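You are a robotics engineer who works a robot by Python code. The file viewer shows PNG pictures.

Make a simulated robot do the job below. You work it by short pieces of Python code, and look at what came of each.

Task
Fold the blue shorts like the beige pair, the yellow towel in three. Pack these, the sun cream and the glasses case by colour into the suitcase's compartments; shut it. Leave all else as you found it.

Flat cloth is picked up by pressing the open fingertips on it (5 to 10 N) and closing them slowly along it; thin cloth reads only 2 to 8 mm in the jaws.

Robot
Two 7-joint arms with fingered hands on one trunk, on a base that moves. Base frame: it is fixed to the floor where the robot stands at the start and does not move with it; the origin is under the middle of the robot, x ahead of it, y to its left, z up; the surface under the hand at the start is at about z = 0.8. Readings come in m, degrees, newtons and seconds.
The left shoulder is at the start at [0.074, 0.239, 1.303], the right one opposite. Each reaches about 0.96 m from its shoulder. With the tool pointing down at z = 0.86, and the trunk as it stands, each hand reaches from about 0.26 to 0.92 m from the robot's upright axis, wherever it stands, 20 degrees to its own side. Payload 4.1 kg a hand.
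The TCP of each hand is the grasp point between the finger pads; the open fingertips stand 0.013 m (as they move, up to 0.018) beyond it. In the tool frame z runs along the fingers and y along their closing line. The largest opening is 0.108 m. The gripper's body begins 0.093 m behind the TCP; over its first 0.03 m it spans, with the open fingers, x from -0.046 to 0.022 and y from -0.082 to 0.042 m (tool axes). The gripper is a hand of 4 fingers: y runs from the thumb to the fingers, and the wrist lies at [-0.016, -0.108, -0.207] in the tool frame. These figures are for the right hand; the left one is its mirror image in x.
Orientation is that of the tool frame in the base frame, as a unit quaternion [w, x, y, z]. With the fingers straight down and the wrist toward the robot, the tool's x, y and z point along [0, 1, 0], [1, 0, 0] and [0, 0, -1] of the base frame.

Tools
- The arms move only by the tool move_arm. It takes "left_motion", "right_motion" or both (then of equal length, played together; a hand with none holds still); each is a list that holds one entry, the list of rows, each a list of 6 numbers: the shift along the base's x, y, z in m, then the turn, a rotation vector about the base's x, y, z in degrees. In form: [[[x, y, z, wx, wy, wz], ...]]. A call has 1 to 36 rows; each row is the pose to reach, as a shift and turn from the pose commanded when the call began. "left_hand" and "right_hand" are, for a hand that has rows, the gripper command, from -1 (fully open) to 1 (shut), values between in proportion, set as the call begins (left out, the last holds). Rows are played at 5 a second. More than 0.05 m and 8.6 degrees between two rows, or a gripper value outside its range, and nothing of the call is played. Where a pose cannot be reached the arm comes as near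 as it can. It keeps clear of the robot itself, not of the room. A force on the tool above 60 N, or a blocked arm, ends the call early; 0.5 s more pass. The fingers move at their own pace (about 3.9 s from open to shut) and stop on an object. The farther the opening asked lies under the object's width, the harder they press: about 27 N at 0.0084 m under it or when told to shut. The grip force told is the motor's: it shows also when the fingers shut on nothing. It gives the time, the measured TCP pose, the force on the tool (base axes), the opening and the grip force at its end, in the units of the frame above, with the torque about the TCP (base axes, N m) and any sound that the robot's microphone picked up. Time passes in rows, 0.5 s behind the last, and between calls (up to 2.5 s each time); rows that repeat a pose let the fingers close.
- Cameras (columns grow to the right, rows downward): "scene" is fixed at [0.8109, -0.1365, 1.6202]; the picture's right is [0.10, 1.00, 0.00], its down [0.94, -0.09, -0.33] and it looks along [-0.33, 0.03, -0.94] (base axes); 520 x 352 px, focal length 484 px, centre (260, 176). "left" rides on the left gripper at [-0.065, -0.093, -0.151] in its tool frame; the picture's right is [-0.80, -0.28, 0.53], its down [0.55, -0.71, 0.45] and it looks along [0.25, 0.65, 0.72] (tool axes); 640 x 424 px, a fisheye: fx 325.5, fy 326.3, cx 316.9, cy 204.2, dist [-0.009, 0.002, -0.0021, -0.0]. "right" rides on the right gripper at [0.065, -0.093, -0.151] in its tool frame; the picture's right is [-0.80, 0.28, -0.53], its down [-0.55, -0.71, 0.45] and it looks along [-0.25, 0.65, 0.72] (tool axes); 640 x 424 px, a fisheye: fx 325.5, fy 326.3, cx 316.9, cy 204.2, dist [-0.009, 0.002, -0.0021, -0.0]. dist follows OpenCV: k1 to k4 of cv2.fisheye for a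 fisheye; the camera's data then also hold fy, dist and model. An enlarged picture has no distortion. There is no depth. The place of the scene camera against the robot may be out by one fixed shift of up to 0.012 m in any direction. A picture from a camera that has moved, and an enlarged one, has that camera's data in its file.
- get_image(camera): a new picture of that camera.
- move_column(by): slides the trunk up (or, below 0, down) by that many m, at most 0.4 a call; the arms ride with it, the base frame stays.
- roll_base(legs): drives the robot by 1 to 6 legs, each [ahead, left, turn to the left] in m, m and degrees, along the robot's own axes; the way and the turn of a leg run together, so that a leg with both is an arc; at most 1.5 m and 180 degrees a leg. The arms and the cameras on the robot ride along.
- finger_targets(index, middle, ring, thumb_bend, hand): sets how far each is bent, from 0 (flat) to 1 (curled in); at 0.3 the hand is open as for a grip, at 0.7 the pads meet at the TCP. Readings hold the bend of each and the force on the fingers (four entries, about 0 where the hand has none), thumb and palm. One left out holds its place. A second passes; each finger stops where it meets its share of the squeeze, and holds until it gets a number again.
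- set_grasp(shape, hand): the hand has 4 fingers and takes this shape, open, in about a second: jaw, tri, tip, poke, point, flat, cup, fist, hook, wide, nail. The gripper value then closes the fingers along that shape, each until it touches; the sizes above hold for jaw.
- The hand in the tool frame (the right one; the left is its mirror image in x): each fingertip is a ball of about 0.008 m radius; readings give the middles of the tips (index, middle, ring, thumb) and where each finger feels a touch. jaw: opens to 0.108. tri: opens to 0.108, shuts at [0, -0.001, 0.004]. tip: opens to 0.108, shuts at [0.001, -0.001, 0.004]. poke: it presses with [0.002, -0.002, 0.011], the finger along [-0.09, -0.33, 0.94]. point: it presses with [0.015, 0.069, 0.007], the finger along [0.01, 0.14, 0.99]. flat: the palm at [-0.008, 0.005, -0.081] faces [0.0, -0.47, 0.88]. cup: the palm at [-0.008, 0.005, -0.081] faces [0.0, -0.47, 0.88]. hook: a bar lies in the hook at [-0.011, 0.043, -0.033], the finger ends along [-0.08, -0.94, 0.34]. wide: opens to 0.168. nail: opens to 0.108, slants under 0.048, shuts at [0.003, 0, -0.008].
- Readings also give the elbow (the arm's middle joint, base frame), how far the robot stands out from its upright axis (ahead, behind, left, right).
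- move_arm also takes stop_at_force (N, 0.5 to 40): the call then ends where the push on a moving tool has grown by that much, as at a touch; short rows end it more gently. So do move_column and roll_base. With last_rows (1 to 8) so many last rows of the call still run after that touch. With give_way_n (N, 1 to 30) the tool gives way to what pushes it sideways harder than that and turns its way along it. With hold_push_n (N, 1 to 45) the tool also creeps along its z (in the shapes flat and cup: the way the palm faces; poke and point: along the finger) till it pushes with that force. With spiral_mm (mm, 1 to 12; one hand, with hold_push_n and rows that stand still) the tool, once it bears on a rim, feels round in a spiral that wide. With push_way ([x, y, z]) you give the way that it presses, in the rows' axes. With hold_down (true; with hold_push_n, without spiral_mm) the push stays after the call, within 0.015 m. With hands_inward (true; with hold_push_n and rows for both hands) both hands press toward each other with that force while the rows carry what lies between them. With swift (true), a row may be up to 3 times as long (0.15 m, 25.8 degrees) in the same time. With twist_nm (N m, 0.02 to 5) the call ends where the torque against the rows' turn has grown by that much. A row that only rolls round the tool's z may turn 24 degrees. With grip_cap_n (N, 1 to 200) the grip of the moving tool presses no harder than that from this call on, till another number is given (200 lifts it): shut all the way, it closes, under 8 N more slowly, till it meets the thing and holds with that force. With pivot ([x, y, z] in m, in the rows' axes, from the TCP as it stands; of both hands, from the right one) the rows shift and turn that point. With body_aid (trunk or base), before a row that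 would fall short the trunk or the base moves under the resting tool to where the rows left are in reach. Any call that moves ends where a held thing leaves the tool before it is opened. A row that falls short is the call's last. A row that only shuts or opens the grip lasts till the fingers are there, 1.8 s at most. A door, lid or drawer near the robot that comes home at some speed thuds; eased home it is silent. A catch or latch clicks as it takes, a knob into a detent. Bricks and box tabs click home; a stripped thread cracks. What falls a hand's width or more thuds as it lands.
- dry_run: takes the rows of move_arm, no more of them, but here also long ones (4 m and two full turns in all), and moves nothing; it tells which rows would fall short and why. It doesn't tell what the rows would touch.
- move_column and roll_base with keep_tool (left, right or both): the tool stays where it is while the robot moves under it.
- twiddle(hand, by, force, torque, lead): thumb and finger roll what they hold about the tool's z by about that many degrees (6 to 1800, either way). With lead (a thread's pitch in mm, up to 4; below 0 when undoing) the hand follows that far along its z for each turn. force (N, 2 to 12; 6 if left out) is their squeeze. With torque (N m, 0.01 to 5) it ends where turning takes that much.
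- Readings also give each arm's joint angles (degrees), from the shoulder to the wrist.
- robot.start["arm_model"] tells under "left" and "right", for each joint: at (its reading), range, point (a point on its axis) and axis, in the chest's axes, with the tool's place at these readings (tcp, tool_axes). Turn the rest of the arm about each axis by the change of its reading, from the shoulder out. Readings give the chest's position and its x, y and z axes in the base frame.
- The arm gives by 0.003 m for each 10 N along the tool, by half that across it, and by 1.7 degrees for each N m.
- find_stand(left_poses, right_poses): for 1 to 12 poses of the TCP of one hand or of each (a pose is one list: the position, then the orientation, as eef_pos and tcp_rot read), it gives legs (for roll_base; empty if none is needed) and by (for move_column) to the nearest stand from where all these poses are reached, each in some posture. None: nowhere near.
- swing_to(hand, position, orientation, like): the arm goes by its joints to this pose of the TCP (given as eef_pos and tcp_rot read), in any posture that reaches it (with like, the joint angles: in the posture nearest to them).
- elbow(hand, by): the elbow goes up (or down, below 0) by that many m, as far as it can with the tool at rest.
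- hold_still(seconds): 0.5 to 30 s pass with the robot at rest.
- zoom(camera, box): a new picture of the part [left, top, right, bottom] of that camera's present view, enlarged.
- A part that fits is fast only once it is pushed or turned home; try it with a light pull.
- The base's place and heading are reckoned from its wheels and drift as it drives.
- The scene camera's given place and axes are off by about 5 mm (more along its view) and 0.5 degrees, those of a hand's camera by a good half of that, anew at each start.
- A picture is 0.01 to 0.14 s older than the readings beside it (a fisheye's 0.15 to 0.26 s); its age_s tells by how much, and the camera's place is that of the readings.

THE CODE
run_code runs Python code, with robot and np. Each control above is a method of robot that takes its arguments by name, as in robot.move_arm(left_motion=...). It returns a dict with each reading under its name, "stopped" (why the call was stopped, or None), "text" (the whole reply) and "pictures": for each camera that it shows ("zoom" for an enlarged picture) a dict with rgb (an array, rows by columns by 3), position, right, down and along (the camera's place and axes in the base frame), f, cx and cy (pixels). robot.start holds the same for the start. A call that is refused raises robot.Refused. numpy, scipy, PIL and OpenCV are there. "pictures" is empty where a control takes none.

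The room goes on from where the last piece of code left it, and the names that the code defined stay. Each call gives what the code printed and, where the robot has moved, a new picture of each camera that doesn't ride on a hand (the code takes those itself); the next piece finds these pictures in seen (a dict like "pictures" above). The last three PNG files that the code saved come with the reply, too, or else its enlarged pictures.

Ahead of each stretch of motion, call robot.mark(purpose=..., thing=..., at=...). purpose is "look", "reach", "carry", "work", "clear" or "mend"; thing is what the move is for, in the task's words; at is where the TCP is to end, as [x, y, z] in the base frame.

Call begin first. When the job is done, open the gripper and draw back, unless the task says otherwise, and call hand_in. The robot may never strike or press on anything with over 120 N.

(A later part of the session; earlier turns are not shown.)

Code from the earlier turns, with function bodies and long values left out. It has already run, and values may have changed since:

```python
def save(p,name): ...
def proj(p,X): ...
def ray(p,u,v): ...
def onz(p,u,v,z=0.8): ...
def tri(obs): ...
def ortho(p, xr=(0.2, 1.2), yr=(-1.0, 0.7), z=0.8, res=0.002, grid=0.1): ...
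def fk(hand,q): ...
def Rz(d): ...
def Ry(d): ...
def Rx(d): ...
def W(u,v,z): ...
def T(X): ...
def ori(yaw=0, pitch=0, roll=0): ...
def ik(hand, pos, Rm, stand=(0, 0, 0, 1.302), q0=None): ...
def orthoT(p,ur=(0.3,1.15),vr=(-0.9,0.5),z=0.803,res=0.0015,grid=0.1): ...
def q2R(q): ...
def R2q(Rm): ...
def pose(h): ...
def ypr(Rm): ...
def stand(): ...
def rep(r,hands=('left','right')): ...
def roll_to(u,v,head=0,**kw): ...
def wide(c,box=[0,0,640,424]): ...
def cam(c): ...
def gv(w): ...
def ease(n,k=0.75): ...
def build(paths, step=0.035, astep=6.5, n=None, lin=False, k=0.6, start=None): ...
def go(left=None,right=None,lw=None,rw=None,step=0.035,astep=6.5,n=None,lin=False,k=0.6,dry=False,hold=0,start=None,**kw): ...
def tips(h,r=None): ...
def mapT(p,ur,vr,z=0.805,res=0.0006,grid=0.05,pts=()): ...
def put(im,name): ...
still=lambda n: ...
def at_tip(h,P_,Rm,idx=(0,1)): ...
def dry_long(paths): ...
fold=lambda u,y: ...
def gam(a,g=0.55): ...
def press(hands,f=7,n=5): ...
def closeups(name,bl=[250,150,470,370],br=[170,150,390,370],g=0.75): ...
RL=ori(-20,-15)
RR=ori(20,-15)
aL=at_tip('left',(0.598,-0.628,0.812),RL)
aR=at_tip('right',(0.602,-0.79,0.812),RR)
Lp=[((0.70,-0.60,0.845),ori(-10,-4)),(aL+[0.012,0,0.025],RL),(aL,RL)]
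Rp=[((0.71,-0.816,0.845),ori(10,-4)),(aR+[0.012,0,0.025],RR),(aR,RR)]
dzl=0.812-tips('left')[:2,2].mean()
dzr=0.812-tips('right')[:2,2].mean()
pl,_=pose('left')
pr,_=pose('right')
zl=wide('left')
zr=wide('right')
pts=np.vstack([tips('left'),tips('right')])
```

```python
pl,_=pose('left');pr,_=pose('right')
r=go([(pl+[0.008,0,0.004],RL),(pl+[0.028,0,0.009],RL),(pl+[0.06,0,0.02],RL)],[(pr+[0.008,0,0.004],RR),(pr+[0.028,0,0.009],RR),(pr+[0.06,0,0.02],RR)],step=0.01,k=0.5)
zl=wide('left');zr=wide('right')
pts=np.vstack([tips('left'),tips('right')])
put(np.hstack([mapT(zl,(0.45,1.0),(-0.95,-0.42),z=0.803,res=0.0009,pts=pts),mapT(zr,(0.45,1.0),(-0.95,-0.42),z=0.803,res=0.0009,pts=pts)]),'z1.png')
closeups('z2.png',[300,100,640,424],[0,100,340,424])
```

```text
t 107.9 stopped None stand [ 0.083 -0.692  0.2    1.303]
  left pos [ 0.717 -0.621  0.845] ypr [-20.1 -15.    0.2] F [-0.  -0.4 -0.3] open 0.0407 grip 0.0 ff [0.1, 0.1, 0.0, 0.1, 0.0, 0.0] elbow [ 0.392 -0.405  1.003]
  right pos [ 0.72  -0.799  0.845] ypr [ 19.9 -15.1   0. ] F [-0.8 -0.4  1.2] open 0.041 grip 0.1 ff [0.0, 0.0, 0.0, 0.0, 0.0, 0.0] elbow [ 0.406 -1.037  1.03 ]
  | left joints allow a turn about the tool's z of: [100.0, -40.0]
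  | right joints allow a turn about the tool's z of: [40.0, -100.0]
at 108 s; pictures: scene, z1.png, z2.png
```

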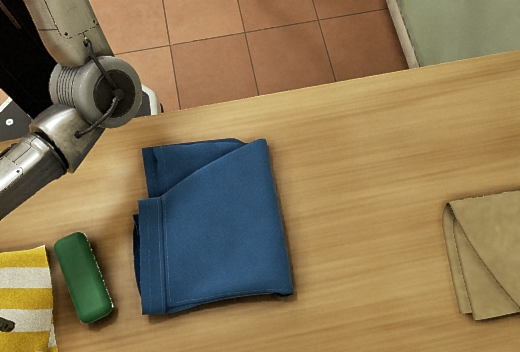

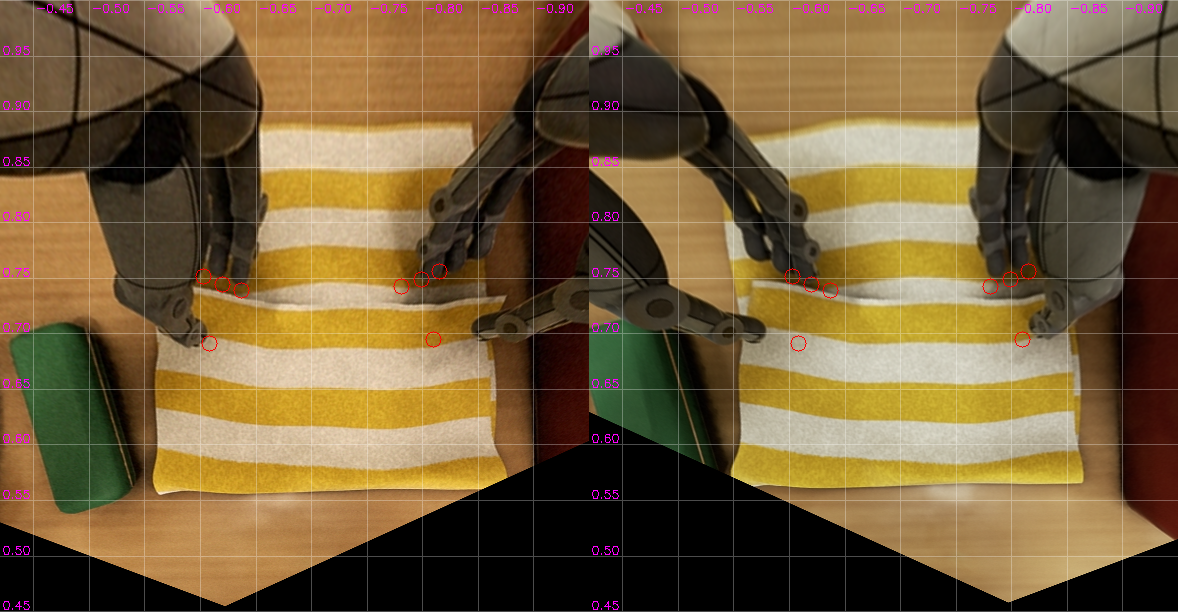

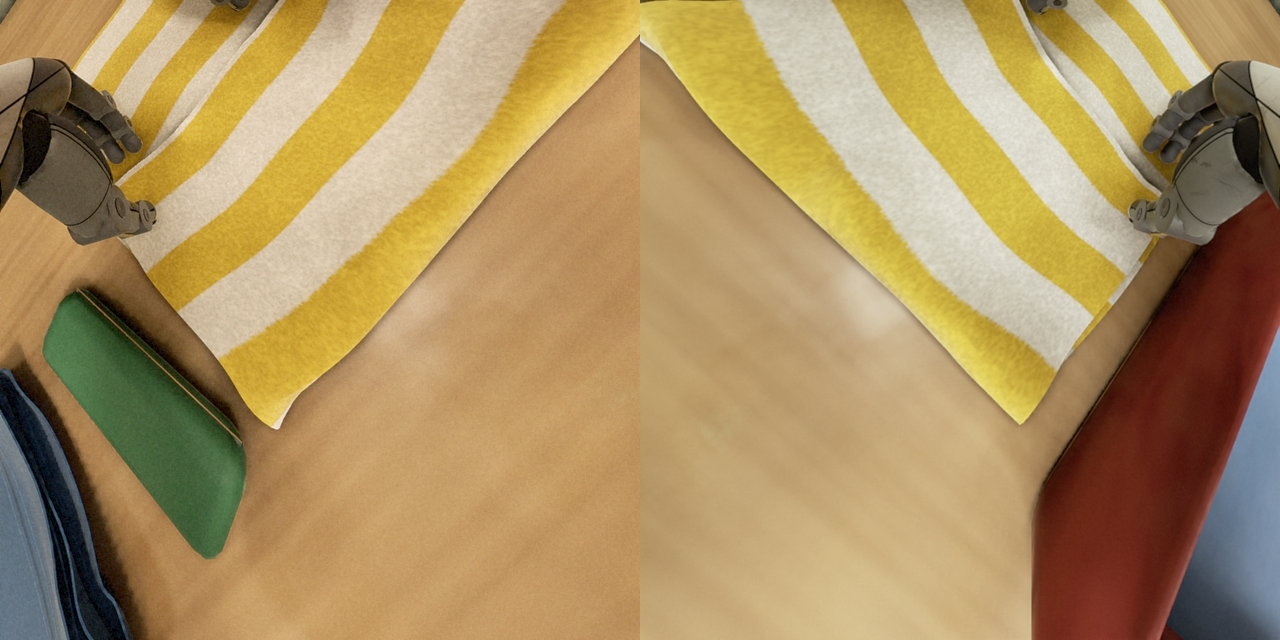

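```python
robot.mark(purpose='reach',thing='yellow towel',at=W(0.866,-0.805,0.815).tolist())
RL=ori(-4,2);RR=ori(5,2)
Lp=[((0.83,-0.595,0.843),ori(-7,-2)),((0.853,-0.588,0.8185),RL)]
Rp=[((0.842,-0.803,0.843),ori(8,-2)),((0.865,-0.805,0.8185),RR)]
m=go(Lp,Rp,step=0.025,dry=True)
r=go(Lp,Rp,step=0.025,lw=0.029,rw=0.029)
r=press(['left','right'])
print(tips('left'),tips('right'))
closeups('z1.png')
```

```text
7 rows; every row is in reach
left fingertips at the last pose, as now bent (base frame): [[0.935, -0.507, 0.816], [0.935, -0.489, 0.816], [0.934, -0.471, 0.82], [0.879, -0.499, 0.815]]
right fingertips at the last pose, as now bent (base frame): [[0.966, -0.702, 0.815], [0.97, -0.72, 0.816], [0.973, -0.738, 0.82], [0.913, -0.723, 0.815]]
t 109.9 stopped None stand [ 0.083 -0.692  0.2    1.303]
  left pos [ 0.853 -0.588  0.818] ypr [-3.8  2.1 -0.2] F [ 1.   0.5 -0.6] open 0.0279 grip 0.1 ff [0.1, 0.0, 0.0, 0.0, 0.0, 0.0] elbow [ 0.425 -0.421  1.029]
  right pos [ 0.864 -0.805  0.819] ypr [ 5.3  1.7 -0.5] F [-0.3 -1.2  0. ] open 0.0295 grip 0.1 ff [0.0, 0.1, 0.0, 0.0, 0.0, 0.1] elbow [ 0.441 -0.977  1.046]
  | left joints allow a turn about the tool's z of: [70.0, -50.0]
  | right joints allow a turn about the tool's z of: [50.0, -60.0]
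t 111.1 stopped None stand [ 0.083 -0.692  0.2    1.303]
  left pos [ 0.853 -0.587  0.814] ypr [-3.8  2.1 -0.2] F [0.3 2.  6.9] open 0.0283 grip 0.0 ff [0.0, 0.1, 0.0, 0.0, 5.3, 0.0] elbow [ 0.426 -0.423  1.029]
  right pos [ 0.865 -0.805  0.814] ypr [ 5.3  1.7 -0.5] F [-1.2 -1.9  7.2] open 0.0301 grip 0.1 ff [0.0, 0.0, 0.0, 0.0, 0.0, 0.0] elbow [ 0.443 -0.972  1.047]
  | left joints allow a turn about the tool's z of: [70.0, -50.0]
  | right joints allow a turn about the tool's z of: [50.0, -60.0]
[[ 0.874 -0.596  0.811]
 [ 0.875 -0.578  0.811]
 [ 0.877 -0.561  0.816]
 [ 0.831 -0.585  0.81 ]] [[ 0.886 -0.795  0.809]
 [ 0.888 -0.813  0.81 ]
 [ 0.89  -0.831  0.815]
 [ 0.843 -0.808  0.81 ]]
at 111 s; pictures: scene, z1.png
```

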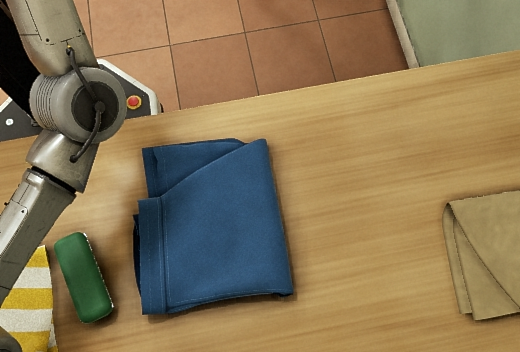

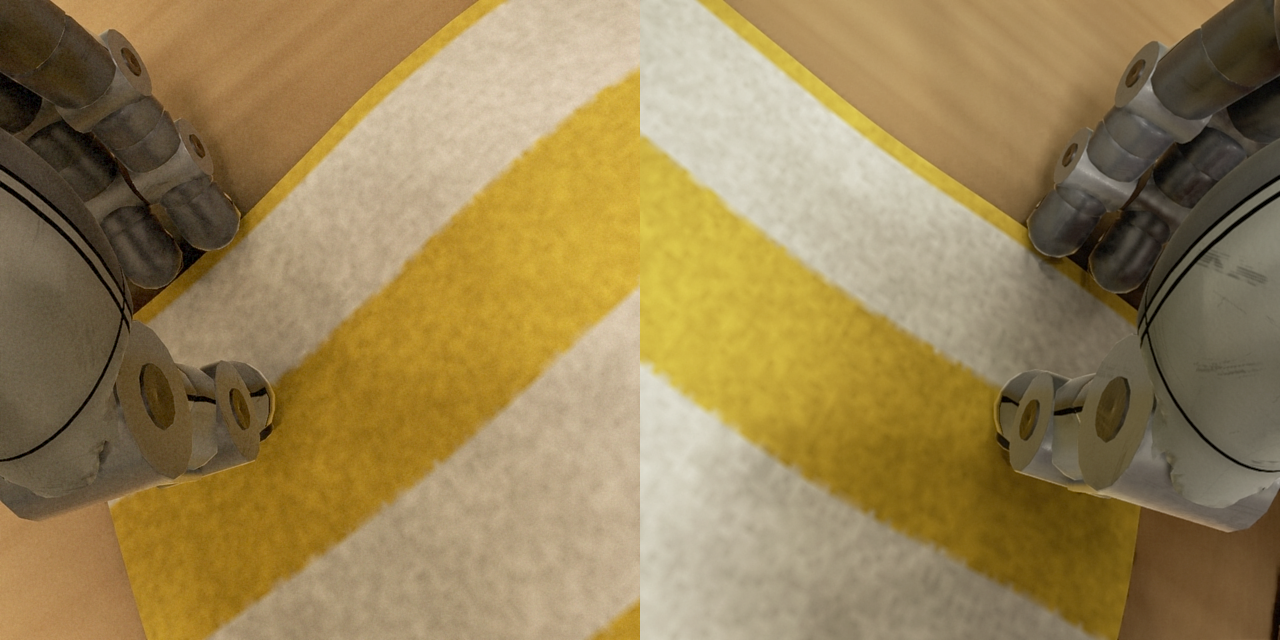

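```python
robot.mark(purpose='work',thing='yellow towel',at=W(0.865,-0.805,0.814).tolist())
r=rep(robot.move_arm(left_motion=still(6),right_motion=still(6),left_hand=1,right_hand=1,hold_push_n=7))
closeups('z2.png')
zl=wide('left');zr=wide('right')
put(np.hstack([mapT(zl,(0.45,1.0),(-0.95,-0.42),z=0.803,res=0.0009),mapT(zr,(0.45,1.0),(-0.95,-0.42),z=0.803,res=0.0009)]),'z1.png')
```

```text
t 115.4 stopped None stand [ 0.083 -0.692  0.2    1.303]
  left pos [ 0.853 -0.588  0.814] ypr [-3.8  2.2 -0.3] F [-2.3  0.5  7. ] open 0.0 grip 27.3 ff [0.0, 0.0, 0.0, 0.0, 0.0, 0.0] elbow [ 0.426 -0.424  1.029]
  right pos [ 0.865 -0.805  0.813] ypr [ 5.3  1.9 -0.3] F [-2.2 -0.7  6.3] open 0.0 grip 27.5 ff [0.1, 0.0, 0.0, 0.0, 0.0, 0.0] elbow [ 0.442 -0.972  1.046]
  | left joints allow a turn about the tool's z of: [70.0, -50.0]
  | right joints allow a turn about the tool's z of: [50.0, -60.0]
at 115 s; pictures: scene, z2.png, z1.png
```

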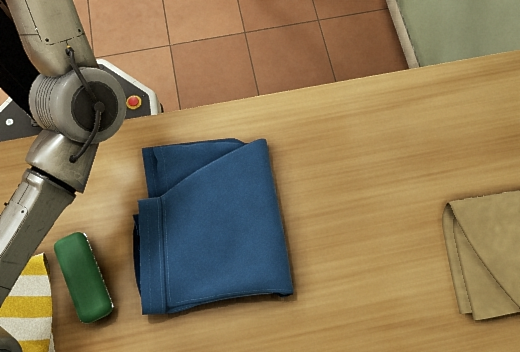

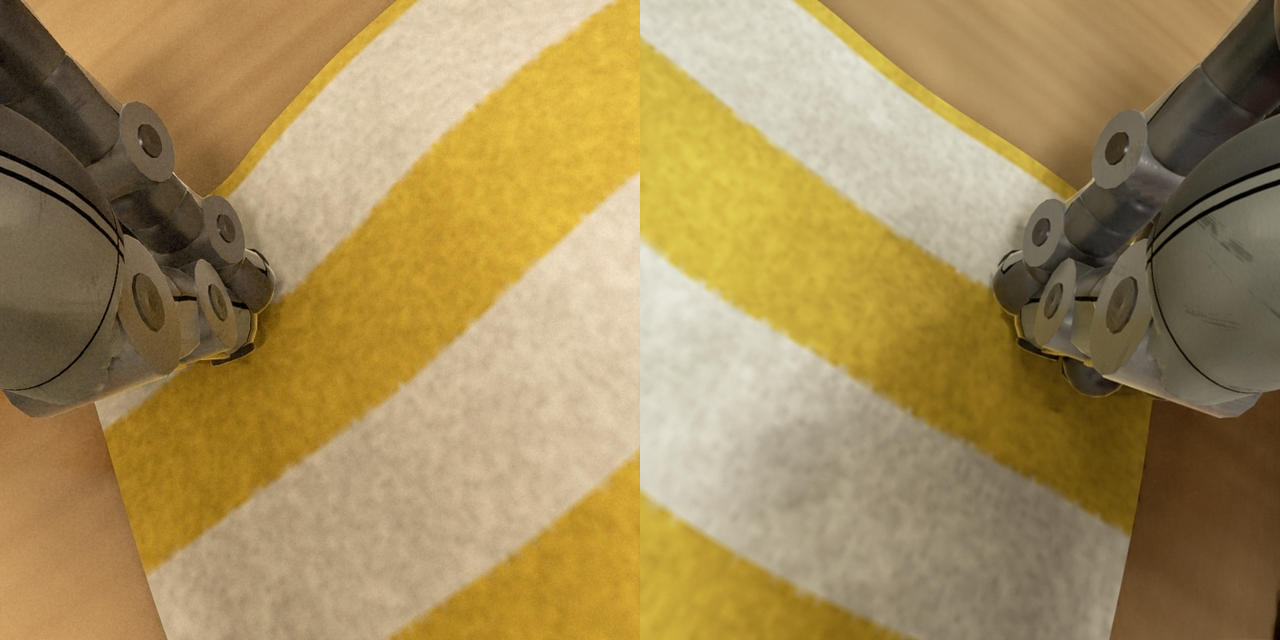

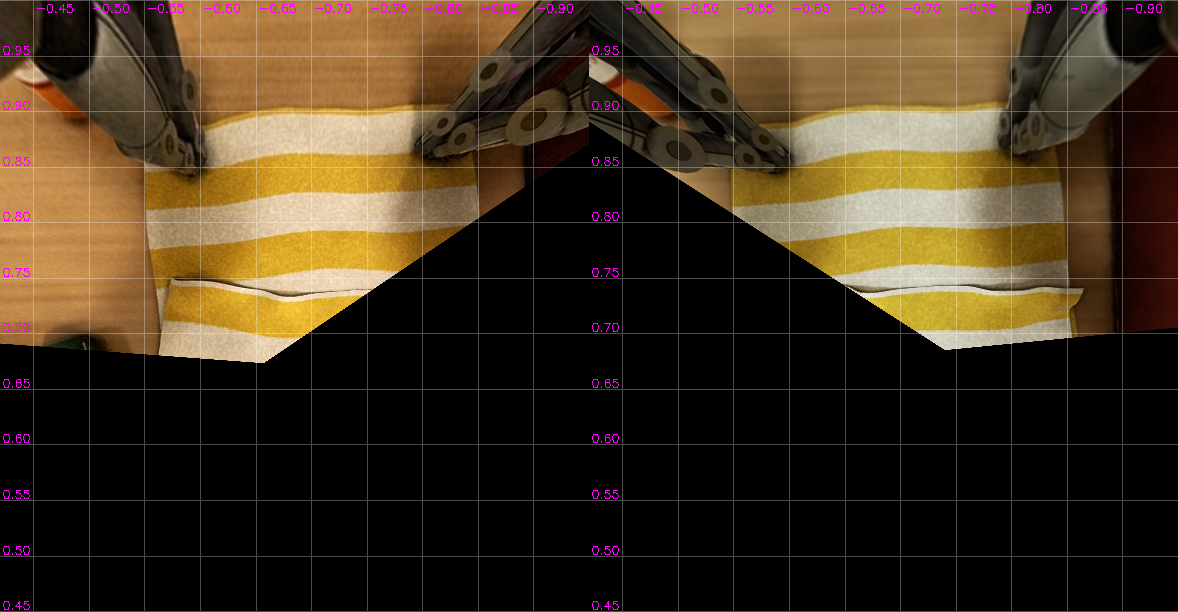

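```python
robot.mark(purpose='mend',thing='yellow towel',at=W(0.873,-0.805,0.814).tolist())
RL=ori(-2,0.3);RR=ori(3,0.3)
m=build({'left':[((0.855,-0.588,0.826),RL)],'right':[((0.867,-0.805,0.826),RR)]},n=2)
r=rep(robot.move_arm(**m))
r=go([((0.858,-0.592,0.825),RL),((0.858,-0.592,0.82),RL)],[((0.873,-0.805,0.825),RR),((0.873,-0.805,0.82),RR)],n=6,lw=0.035,rw=0.035)
r=press(['left','right'])
print(tips('left'),tips('right'))
closeups('z1.png')
```

```text
t 116.3 stopped None stand [ 0.083 -0.692  0.2    1.302]
  left pos [ 0.855 -0.588  0.822] ypr [-2.   0.3  0.4] F [ 0.9  0.6 -1.1] open 0.0 grip 26.9 ff [0.0, 0.0, 0.0, 0.0, 0.0, 0.0] elbow [ 0.433 -0.429  1.034]
  right pos [ 0.867 -0.805  0.821] ypr [3.1 0.4 0. ] F [-0.2 -1.4 -0.3] open 0.0 grip 27.2 ff [0.0, 0.0, 0.0, 0.0, 0.1, 0.0] elbow [ 0.446 -0.969  1.049]
  | left joints allow a turn about the tool's z of: [70.0, -50.0]
  | right joints allow a turn about the tool's z of: [40.0, -60.0]
t 118.5 stopped None stand [ 0.083 -0.692  0.2    1.303]
  left pos [ 0.858 -0.593  0.821] ypr [-2.   0.2 -0. ] F [1.  0.6 0.3] open 0.0333 grip 0.0 ff [0.0, 0.0, 0.1, 0.0, 0.0, 0.0] elbow [ 0.435 -0.433  1.037]
  right pos [ 0.873 -0.806  0.82 ] ypr [3.1 0.4 0. ] F [ 0.2 -0.7 -0.1] open 0.0346 grip 0.1 ff [0.0, 0.0, 0.0, 0.0, 0.1, 0.0] elbow [ 0.449 -0.965  1.053]
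  | left joints allow a turn about the tool's z of: [70.0, -40.0]
  | right joints allow a turn about the tool's z of: [40.0, -50.0]
t 120.0 stopped None stand [ 0.083 -0.692  0.2    1.303]
  left pos [ 0.859 -0.593  0.814] ypr [-2.   0.9 -0.1] F [1.1 1.2 8. ] open 0.0355 grip 0.1 ff [0.0, 0.1, 0.0, 0.1, 0.0, 0.0] elbow [ 0.435 -0.436  1.036]
  right pos [ 0.873 -0.805  0.813] ypr [3.2 0.5 0.1] F [ 0.9 -1.4  7.8] open 0.0358 grip 0.1 ff [0.0, 0.1, 0.1, 0.0, 0.0, 0.0] elbow [ 0.45  -0.961  1.053]
  | left joints allow a turn about the tool's z of: [60.0, -40.0]
  | right joints allow a turn about the tool's z of: [40.0, -50.0]
[[ 0.883 -0.602  0.809]
 [ 0.884 -0.584  0.811]
 [ 0.885 -0.566  0.814]
 [ 0.833 -0.589  0.811]] [[ 0.897 -0.795  0.809]
 [ 0.898 -0.814  0.809]
 [ 0.9   -0.832  0.813]
 [ 0.846 -0.808  0.809]]
at 120 s; pictures: scene, z1.png
```

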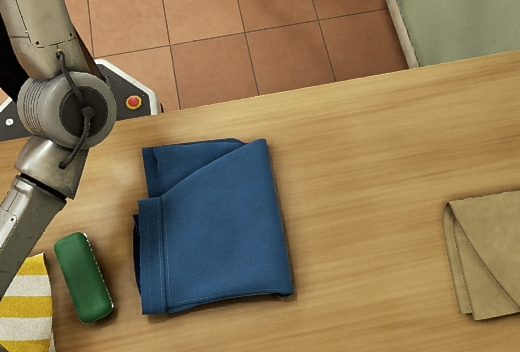

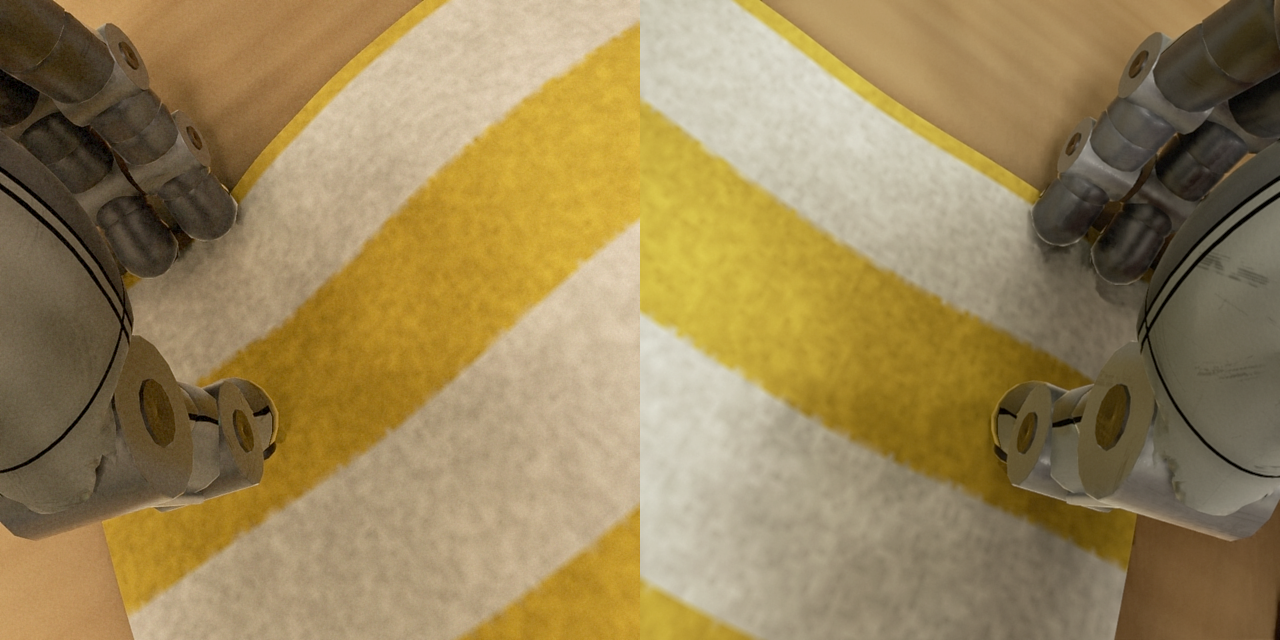

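```python
r=rep(robot.move_arm(left_motion=still(7),right_motion=still(7),left_hand=1,right_hand=1,hold_push_n=7))
closeups('z2.png')
zl=wide('left');zr=wide('right')
put(np.hstack([mapT(zl,(0.6,1.0),(-0.95,-0.42),z=0.803,res=0.0009),mapT(zr,(0.6,1.0),(-0.95,-0.42),z=0.803,res=0.0009)]),'z1.png')
```

```text
t 123.9 stopped None stand [ 0.083 -0.692  0.2    1.303]
  left pos [ 0.858 -0.593  0.814] ypr [-2.1  0.4 -0.1] F [-0.2 -0.9  6.2] open 0.0 grip 27.4 ff [0.0, 0.0, 0.0, 0.1, 0.0, 0.0] elbow [ 0.436 -0.437  1.037]
  right pos [ 0.873 -0.805  0.814] ypr [3.1 0.3 0.1] F [-0.6 -0.5  6. ] open 0.0 grip 27.0 ff [0.1, 0.0, 0.0, 0.0, 0.0, 0.0] elbow [ 0.451 -0.96   1.054]
  | left joints allow a turn about the tool's z of: [60.0, -40.0]
  | right joints allow a turn about the tool's z of: [40.0, -50.0]
at 124 s; pictures: scene, z2.png, z1.png
```

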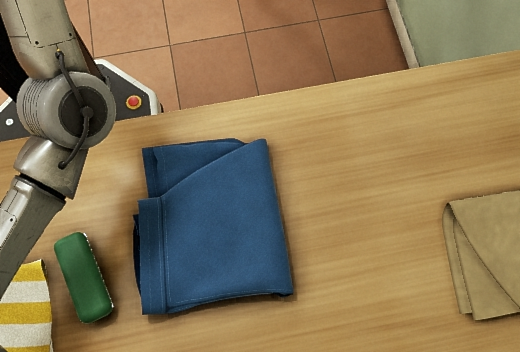

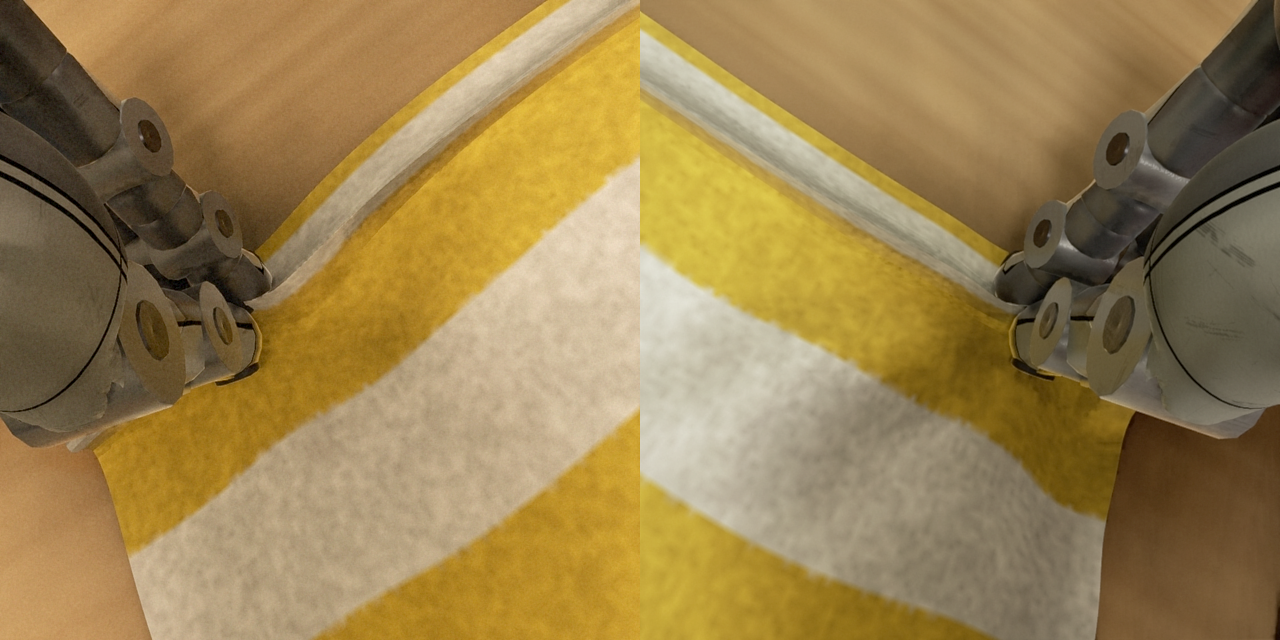

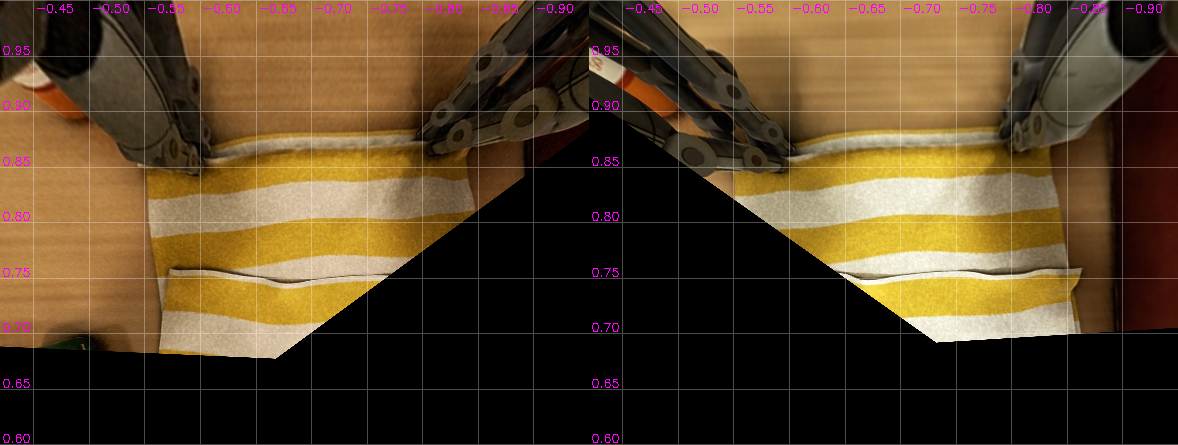

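```python
robot.mark(purpose='work',thing='yellow towel',at=W(0.652,-0.817,0.823).tolist())
Lp=[((0.838,-0.595,0.86),ori(-3)),((0.755,-0.60,0.904),ori(-4)),((0.686,-0.604,0.868),ori(-5)),((0.66,-0.605,0.824),ori(-5))]
Rp=[((0.85,-0.807,0.868),ori(3)),((0.755,-0.812,0.919),ori(3)),((0.68,-0.816,0.875),ori(3)),((0.652,-0.817,0.824),ori(3))]
m=go(Lp,Rp,step=0.02,dry=True)
r=go(Lp,Rp,step=0.02)
closeups('z2.png')
zl=wide('left');zr=wide('right')
put(np.hstack([mapT(zl,(0.45,0.9),(-0.95,-0.42),z=0.805,res=0.0009),mapT(zr,(0.45,0.9),(-0.95,-0.42),z=0.805,res=0.0009)]),'z1.png')
```

```text
18 rows; every row is in reach
left fingertips at the last pose, as now bent (base frame): [[0.719, -0.545, 0.815], [0.72, -0.528, 0.815], [0.716, -0.508, 0.819], [0.709, -0.537, 0.816]]
right fingertips at the last pose, as now bent (base frame): [[0.731, -0.739, 0.815], [0.734, -0.76, 0.816], [0.735, -0.776, 0.82], [0.724, -0.749, 0.817]]
t 128.8 stopped None stand [ 0.083 -0.692  0.2    1.303]
  left pos [ 0.659 -0.605  0.819] ypr [-4.9 -0.2 -0.2] F [-0.2 -0.7  0.5] open 0.0 grip 27.3 ff [0.0, 0.1, 0.1, 0.1, 0.1, 0.0] elbow [ 0.291 -0.375  0.953]
  right pos [ 0.653 -0.818  0.819] ypr [ 3.1 -0.3 -0.3] F [-1.  -0.2  0.7] open 0.0 grip 26.9 ff [0.0, 0.0, 0.0, 0.0, 0.1, 0.0] elbow [ 0.293 -1.056  0.967]
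  | left joints allow a turn about the tool's z of: [240.0, -40.0]
  | right joints allow a turn about the tool's z of: [40.0, -250.0]
at 129 s; pictures: scene, z2.png, z1.png
```

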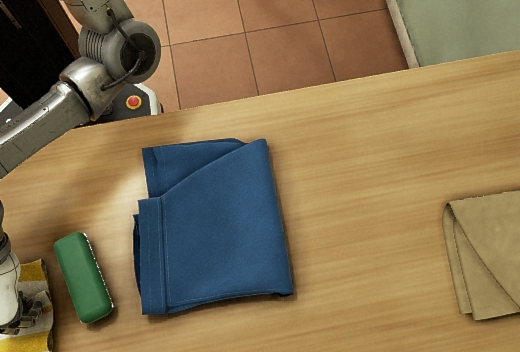

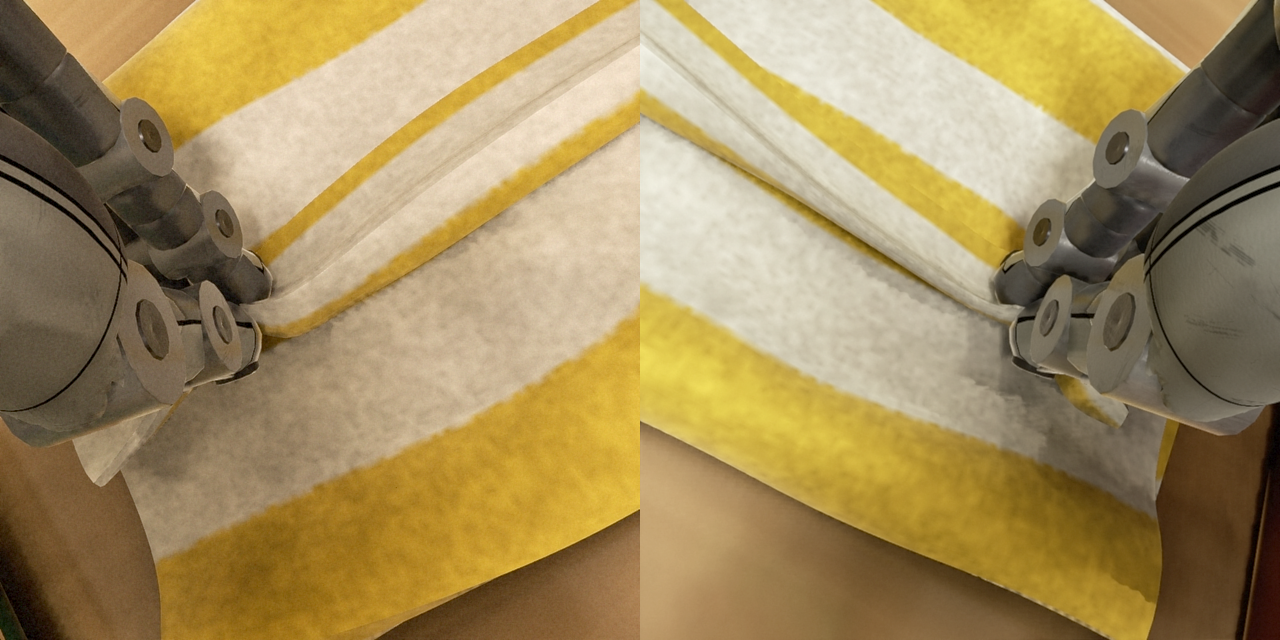

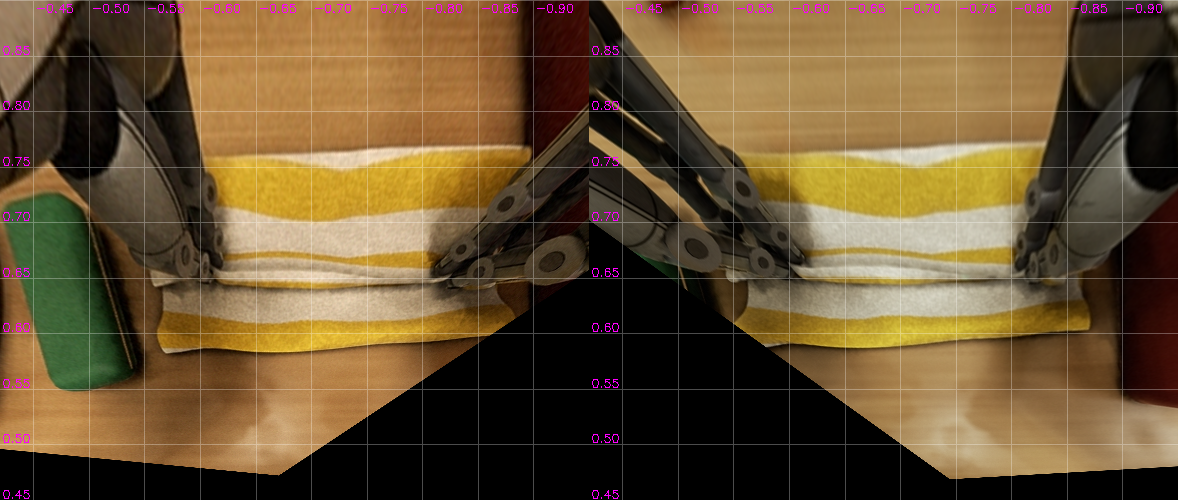

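```python
robot.mark(purpose='clear',thing='yellow towel',at=W(0.645,-0.817,0.825).tolist())
m=build({'left':[((0.652,-0.605,0.824),None)],'right':[((0.645,-0.818,0.824),None)]},n=5)
r=rep(robot.move_arm(**m,left_hand=gv(0.036),right_hand=gv(0.036)))
print(tips('left'),tips('right'))
closeups('z2.png',[280,100,580,400],[60,100,360,400])
zl=wide('left');zr=wide('right')
pts=np.vstack([tips('left'),tips('right')])
put(np.hstack([mapT(zl,(0.45,0.9),(-0.95,-0.42),z=0.806,res=0.0009,pts=pts),mapT(zr,(0.45,0.9),(-0.95,-0.42),z=0.806,res=0.0009,pts=pts)]),'z1.png')
```

```text
t 130.3 stopped None stand [ 0.083 -0.692  0.2    1.303]
  left pos [ 0.652 -0.606  0.824] ypr [-4.9 -0.2 -0.1] F [ 0.5  0.1 -2. ] open 0.0373 grip 0.1 ff [0.0, 0.0, 0.0, 0.1, 0.0, 0.1] elbow [ 0.287 -0.374  0.952]
  right pos [ 0.645 -0.818  0.824] ypr [ 2.9 -0.3 -0.3] F [-1.1  0.1 -0.5] open 0.0371 grip 0.0 ff [0.1, 0.0, 0.1, 0.0, 0.1, 0.1] elbow [ 0.287 -1.058  0.966]
  | left joints allow a turn about the tool's z of: [250.0, -40.0]
  | right joints allow a turn about the tool's z of: [40.0, -250.0]
[[ 0.678 -0.615  0.819]
 [ 0.679 -0.599  0.82 ]
 [ 0.681 -0.579  0.824]
 [ 0.627 -0.601  0.821]] [[ 0.67  -0.808  0.82 ]
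 [ 0.67  -0.827  0.82 ]
 [ 0.672 -0.844  0.825]
 [ 0.617 -0.822  0.821]]
at 130 s; pictures: scene, z2.png, z1.png
```

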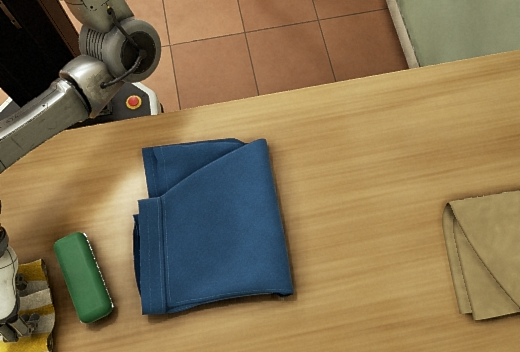

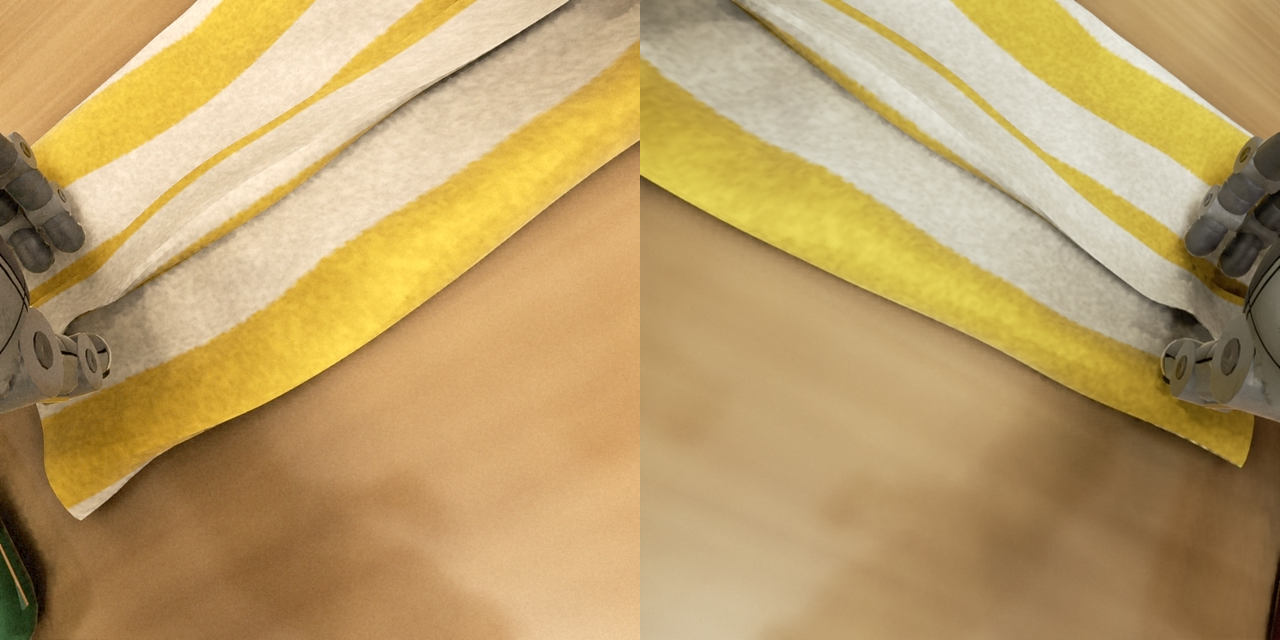

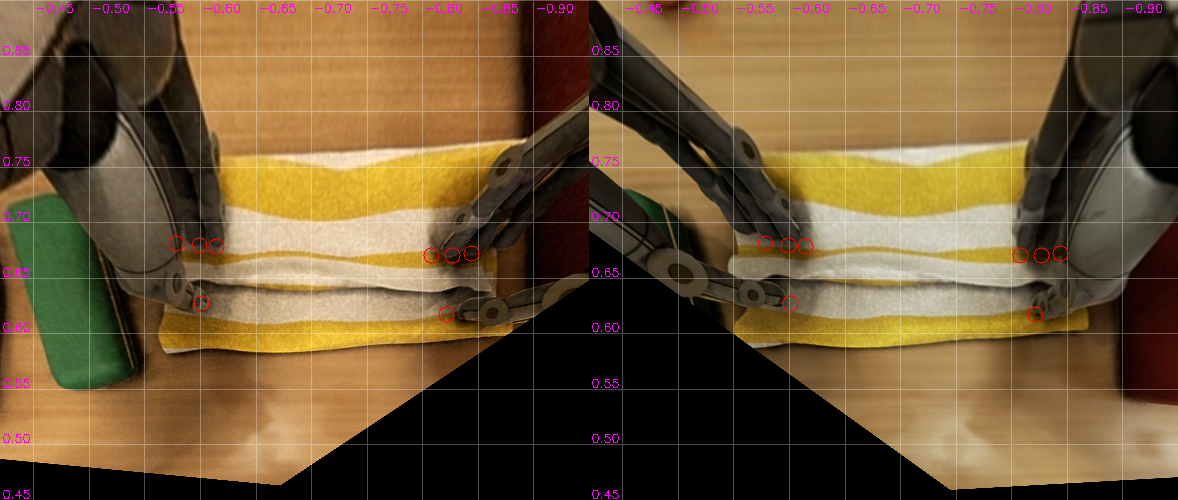

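```python
robot.mark(purpose='work',thing='yellow towel',at=W(0.565,-0.817,0.84).tolist())
RL=ori(-5,-12);RR=ori(3,-12)
Lp=[(at_tip('left',(u,-0.612,z),RL),RL) for u,z in [(0.676,0.8165),(0.645,0.8165),(0.625,0.819),(0.603,0.825)]]
Rp=[(at_tip('right',(u,-0.813,z),RR),RR) for u,z in [(0.673,0.8165),(0.642,0.8165),(0.622,0.819),(0.60,0.825)]]
r=go(Lp,Rp,step=0.01,k=0.4)
closeups('z2.png',[280,60,600,380],[40,60,360,380])
zl=wide('left');zr=wide('right')
pts=np.vstack([tips('left'),tips('right')])
put(np.hstack([mapT(zl,(0.45,0.9),(-0.95,-0.42),z=0.806,res=0.0009,pts=pts),mapT(zr,(0.45,0.9),(-0.95,-0.42),z=0.806,res=0.0009,pts=pts)]),'z1.png')
```

```text
t 133.0 stopped None stand [ 0.083 -0.692  0.2    1.302]
  left pos [ 0.578 -0.61   0.835] ypr [ -4.8 -11.5   0.1] F [ 0.8 -0.3 -1. ] open 0.0373 grip 0.1 ff [0.1, 0.0, 0.0, 0.0, 0.1, 0.0] elbow [ 0.274 -0.378  0.946]
  right pos [ 0.576 -0.813  0.834] ypr [  2.8 -11.8   0.1] F [ 0.9 -0.8  0.4] open 0.0369 grip 0.0 ff [0.0, 0.1, 0.1, 0.0, 0.0, 0.1] elbow [ 0.278 -1.059  0.962]
  | left joints allow a turn about the tool's z of: [250.0, -30.0]
  | right joints allow a turn about the tool's z of: [40.0, -250.0]
at 133 s; pictures: scene, z2.png, z1.png
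```

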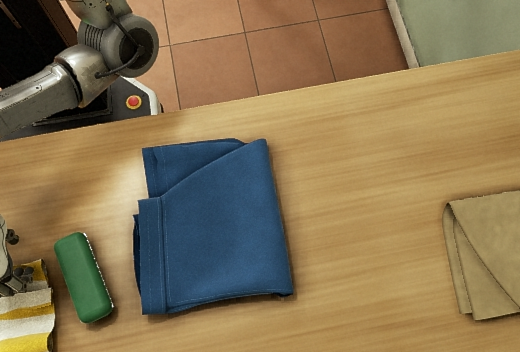

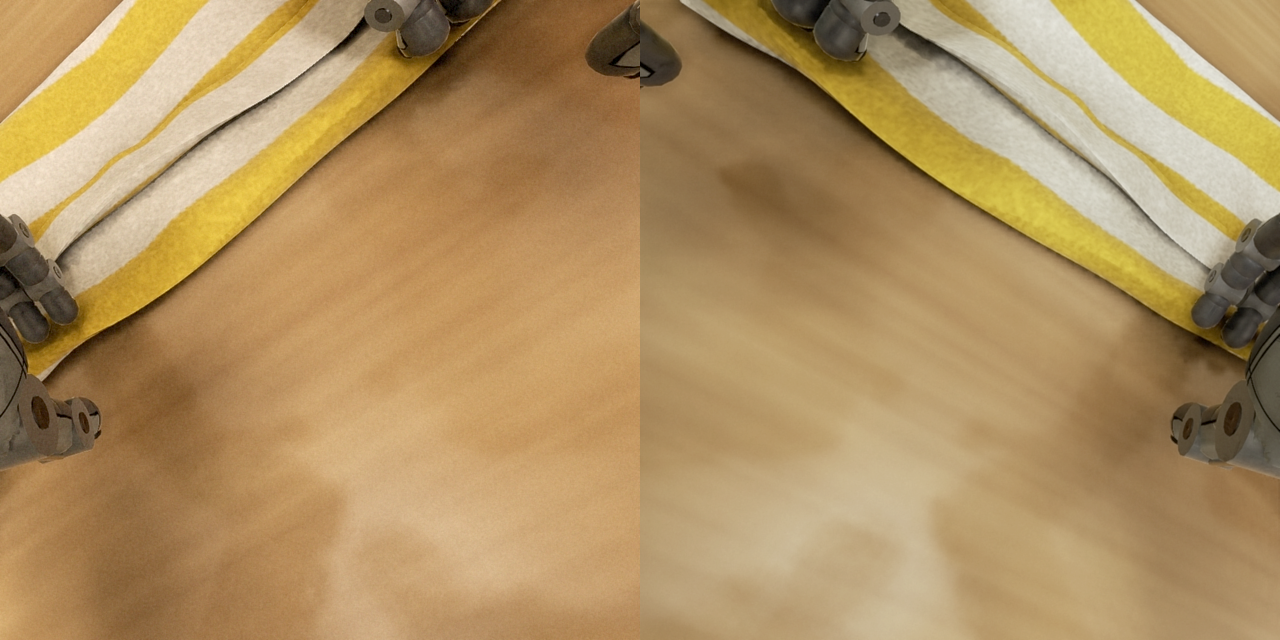

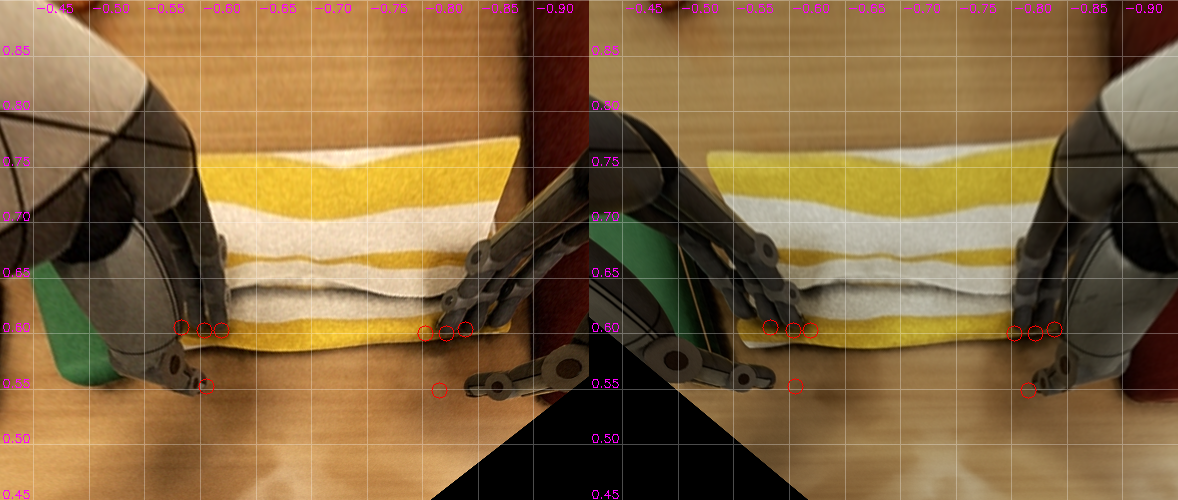

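```python
z1=robot.zoom(camera='left',box=[330,70,530,230])['pictures']['zoom'];z2=robot.zoom(camera='right',box=[110,70,310,230])['pictures']['zoom']
put(np.hstack([z1['rgb'],z2['rgb']]).astype(np.uint8),'z2.png')
ims=[]
for z in [0.803,0.807,0.811]:
    a=orthoT(z1,(0.57,0.78),(-0.80,-0.62),z,0.0004,0);b=orthoT(z2,(0.57,0.78),(-0.80,-0.62),z,0.0004,0)
    ims.append(np.dstack([a[...,2],b[...,2],b[...,2]]))
put(np.hstack(ims),'z1.png')
```

```text
at 133 s; pictures: z2.png, z1.png
```

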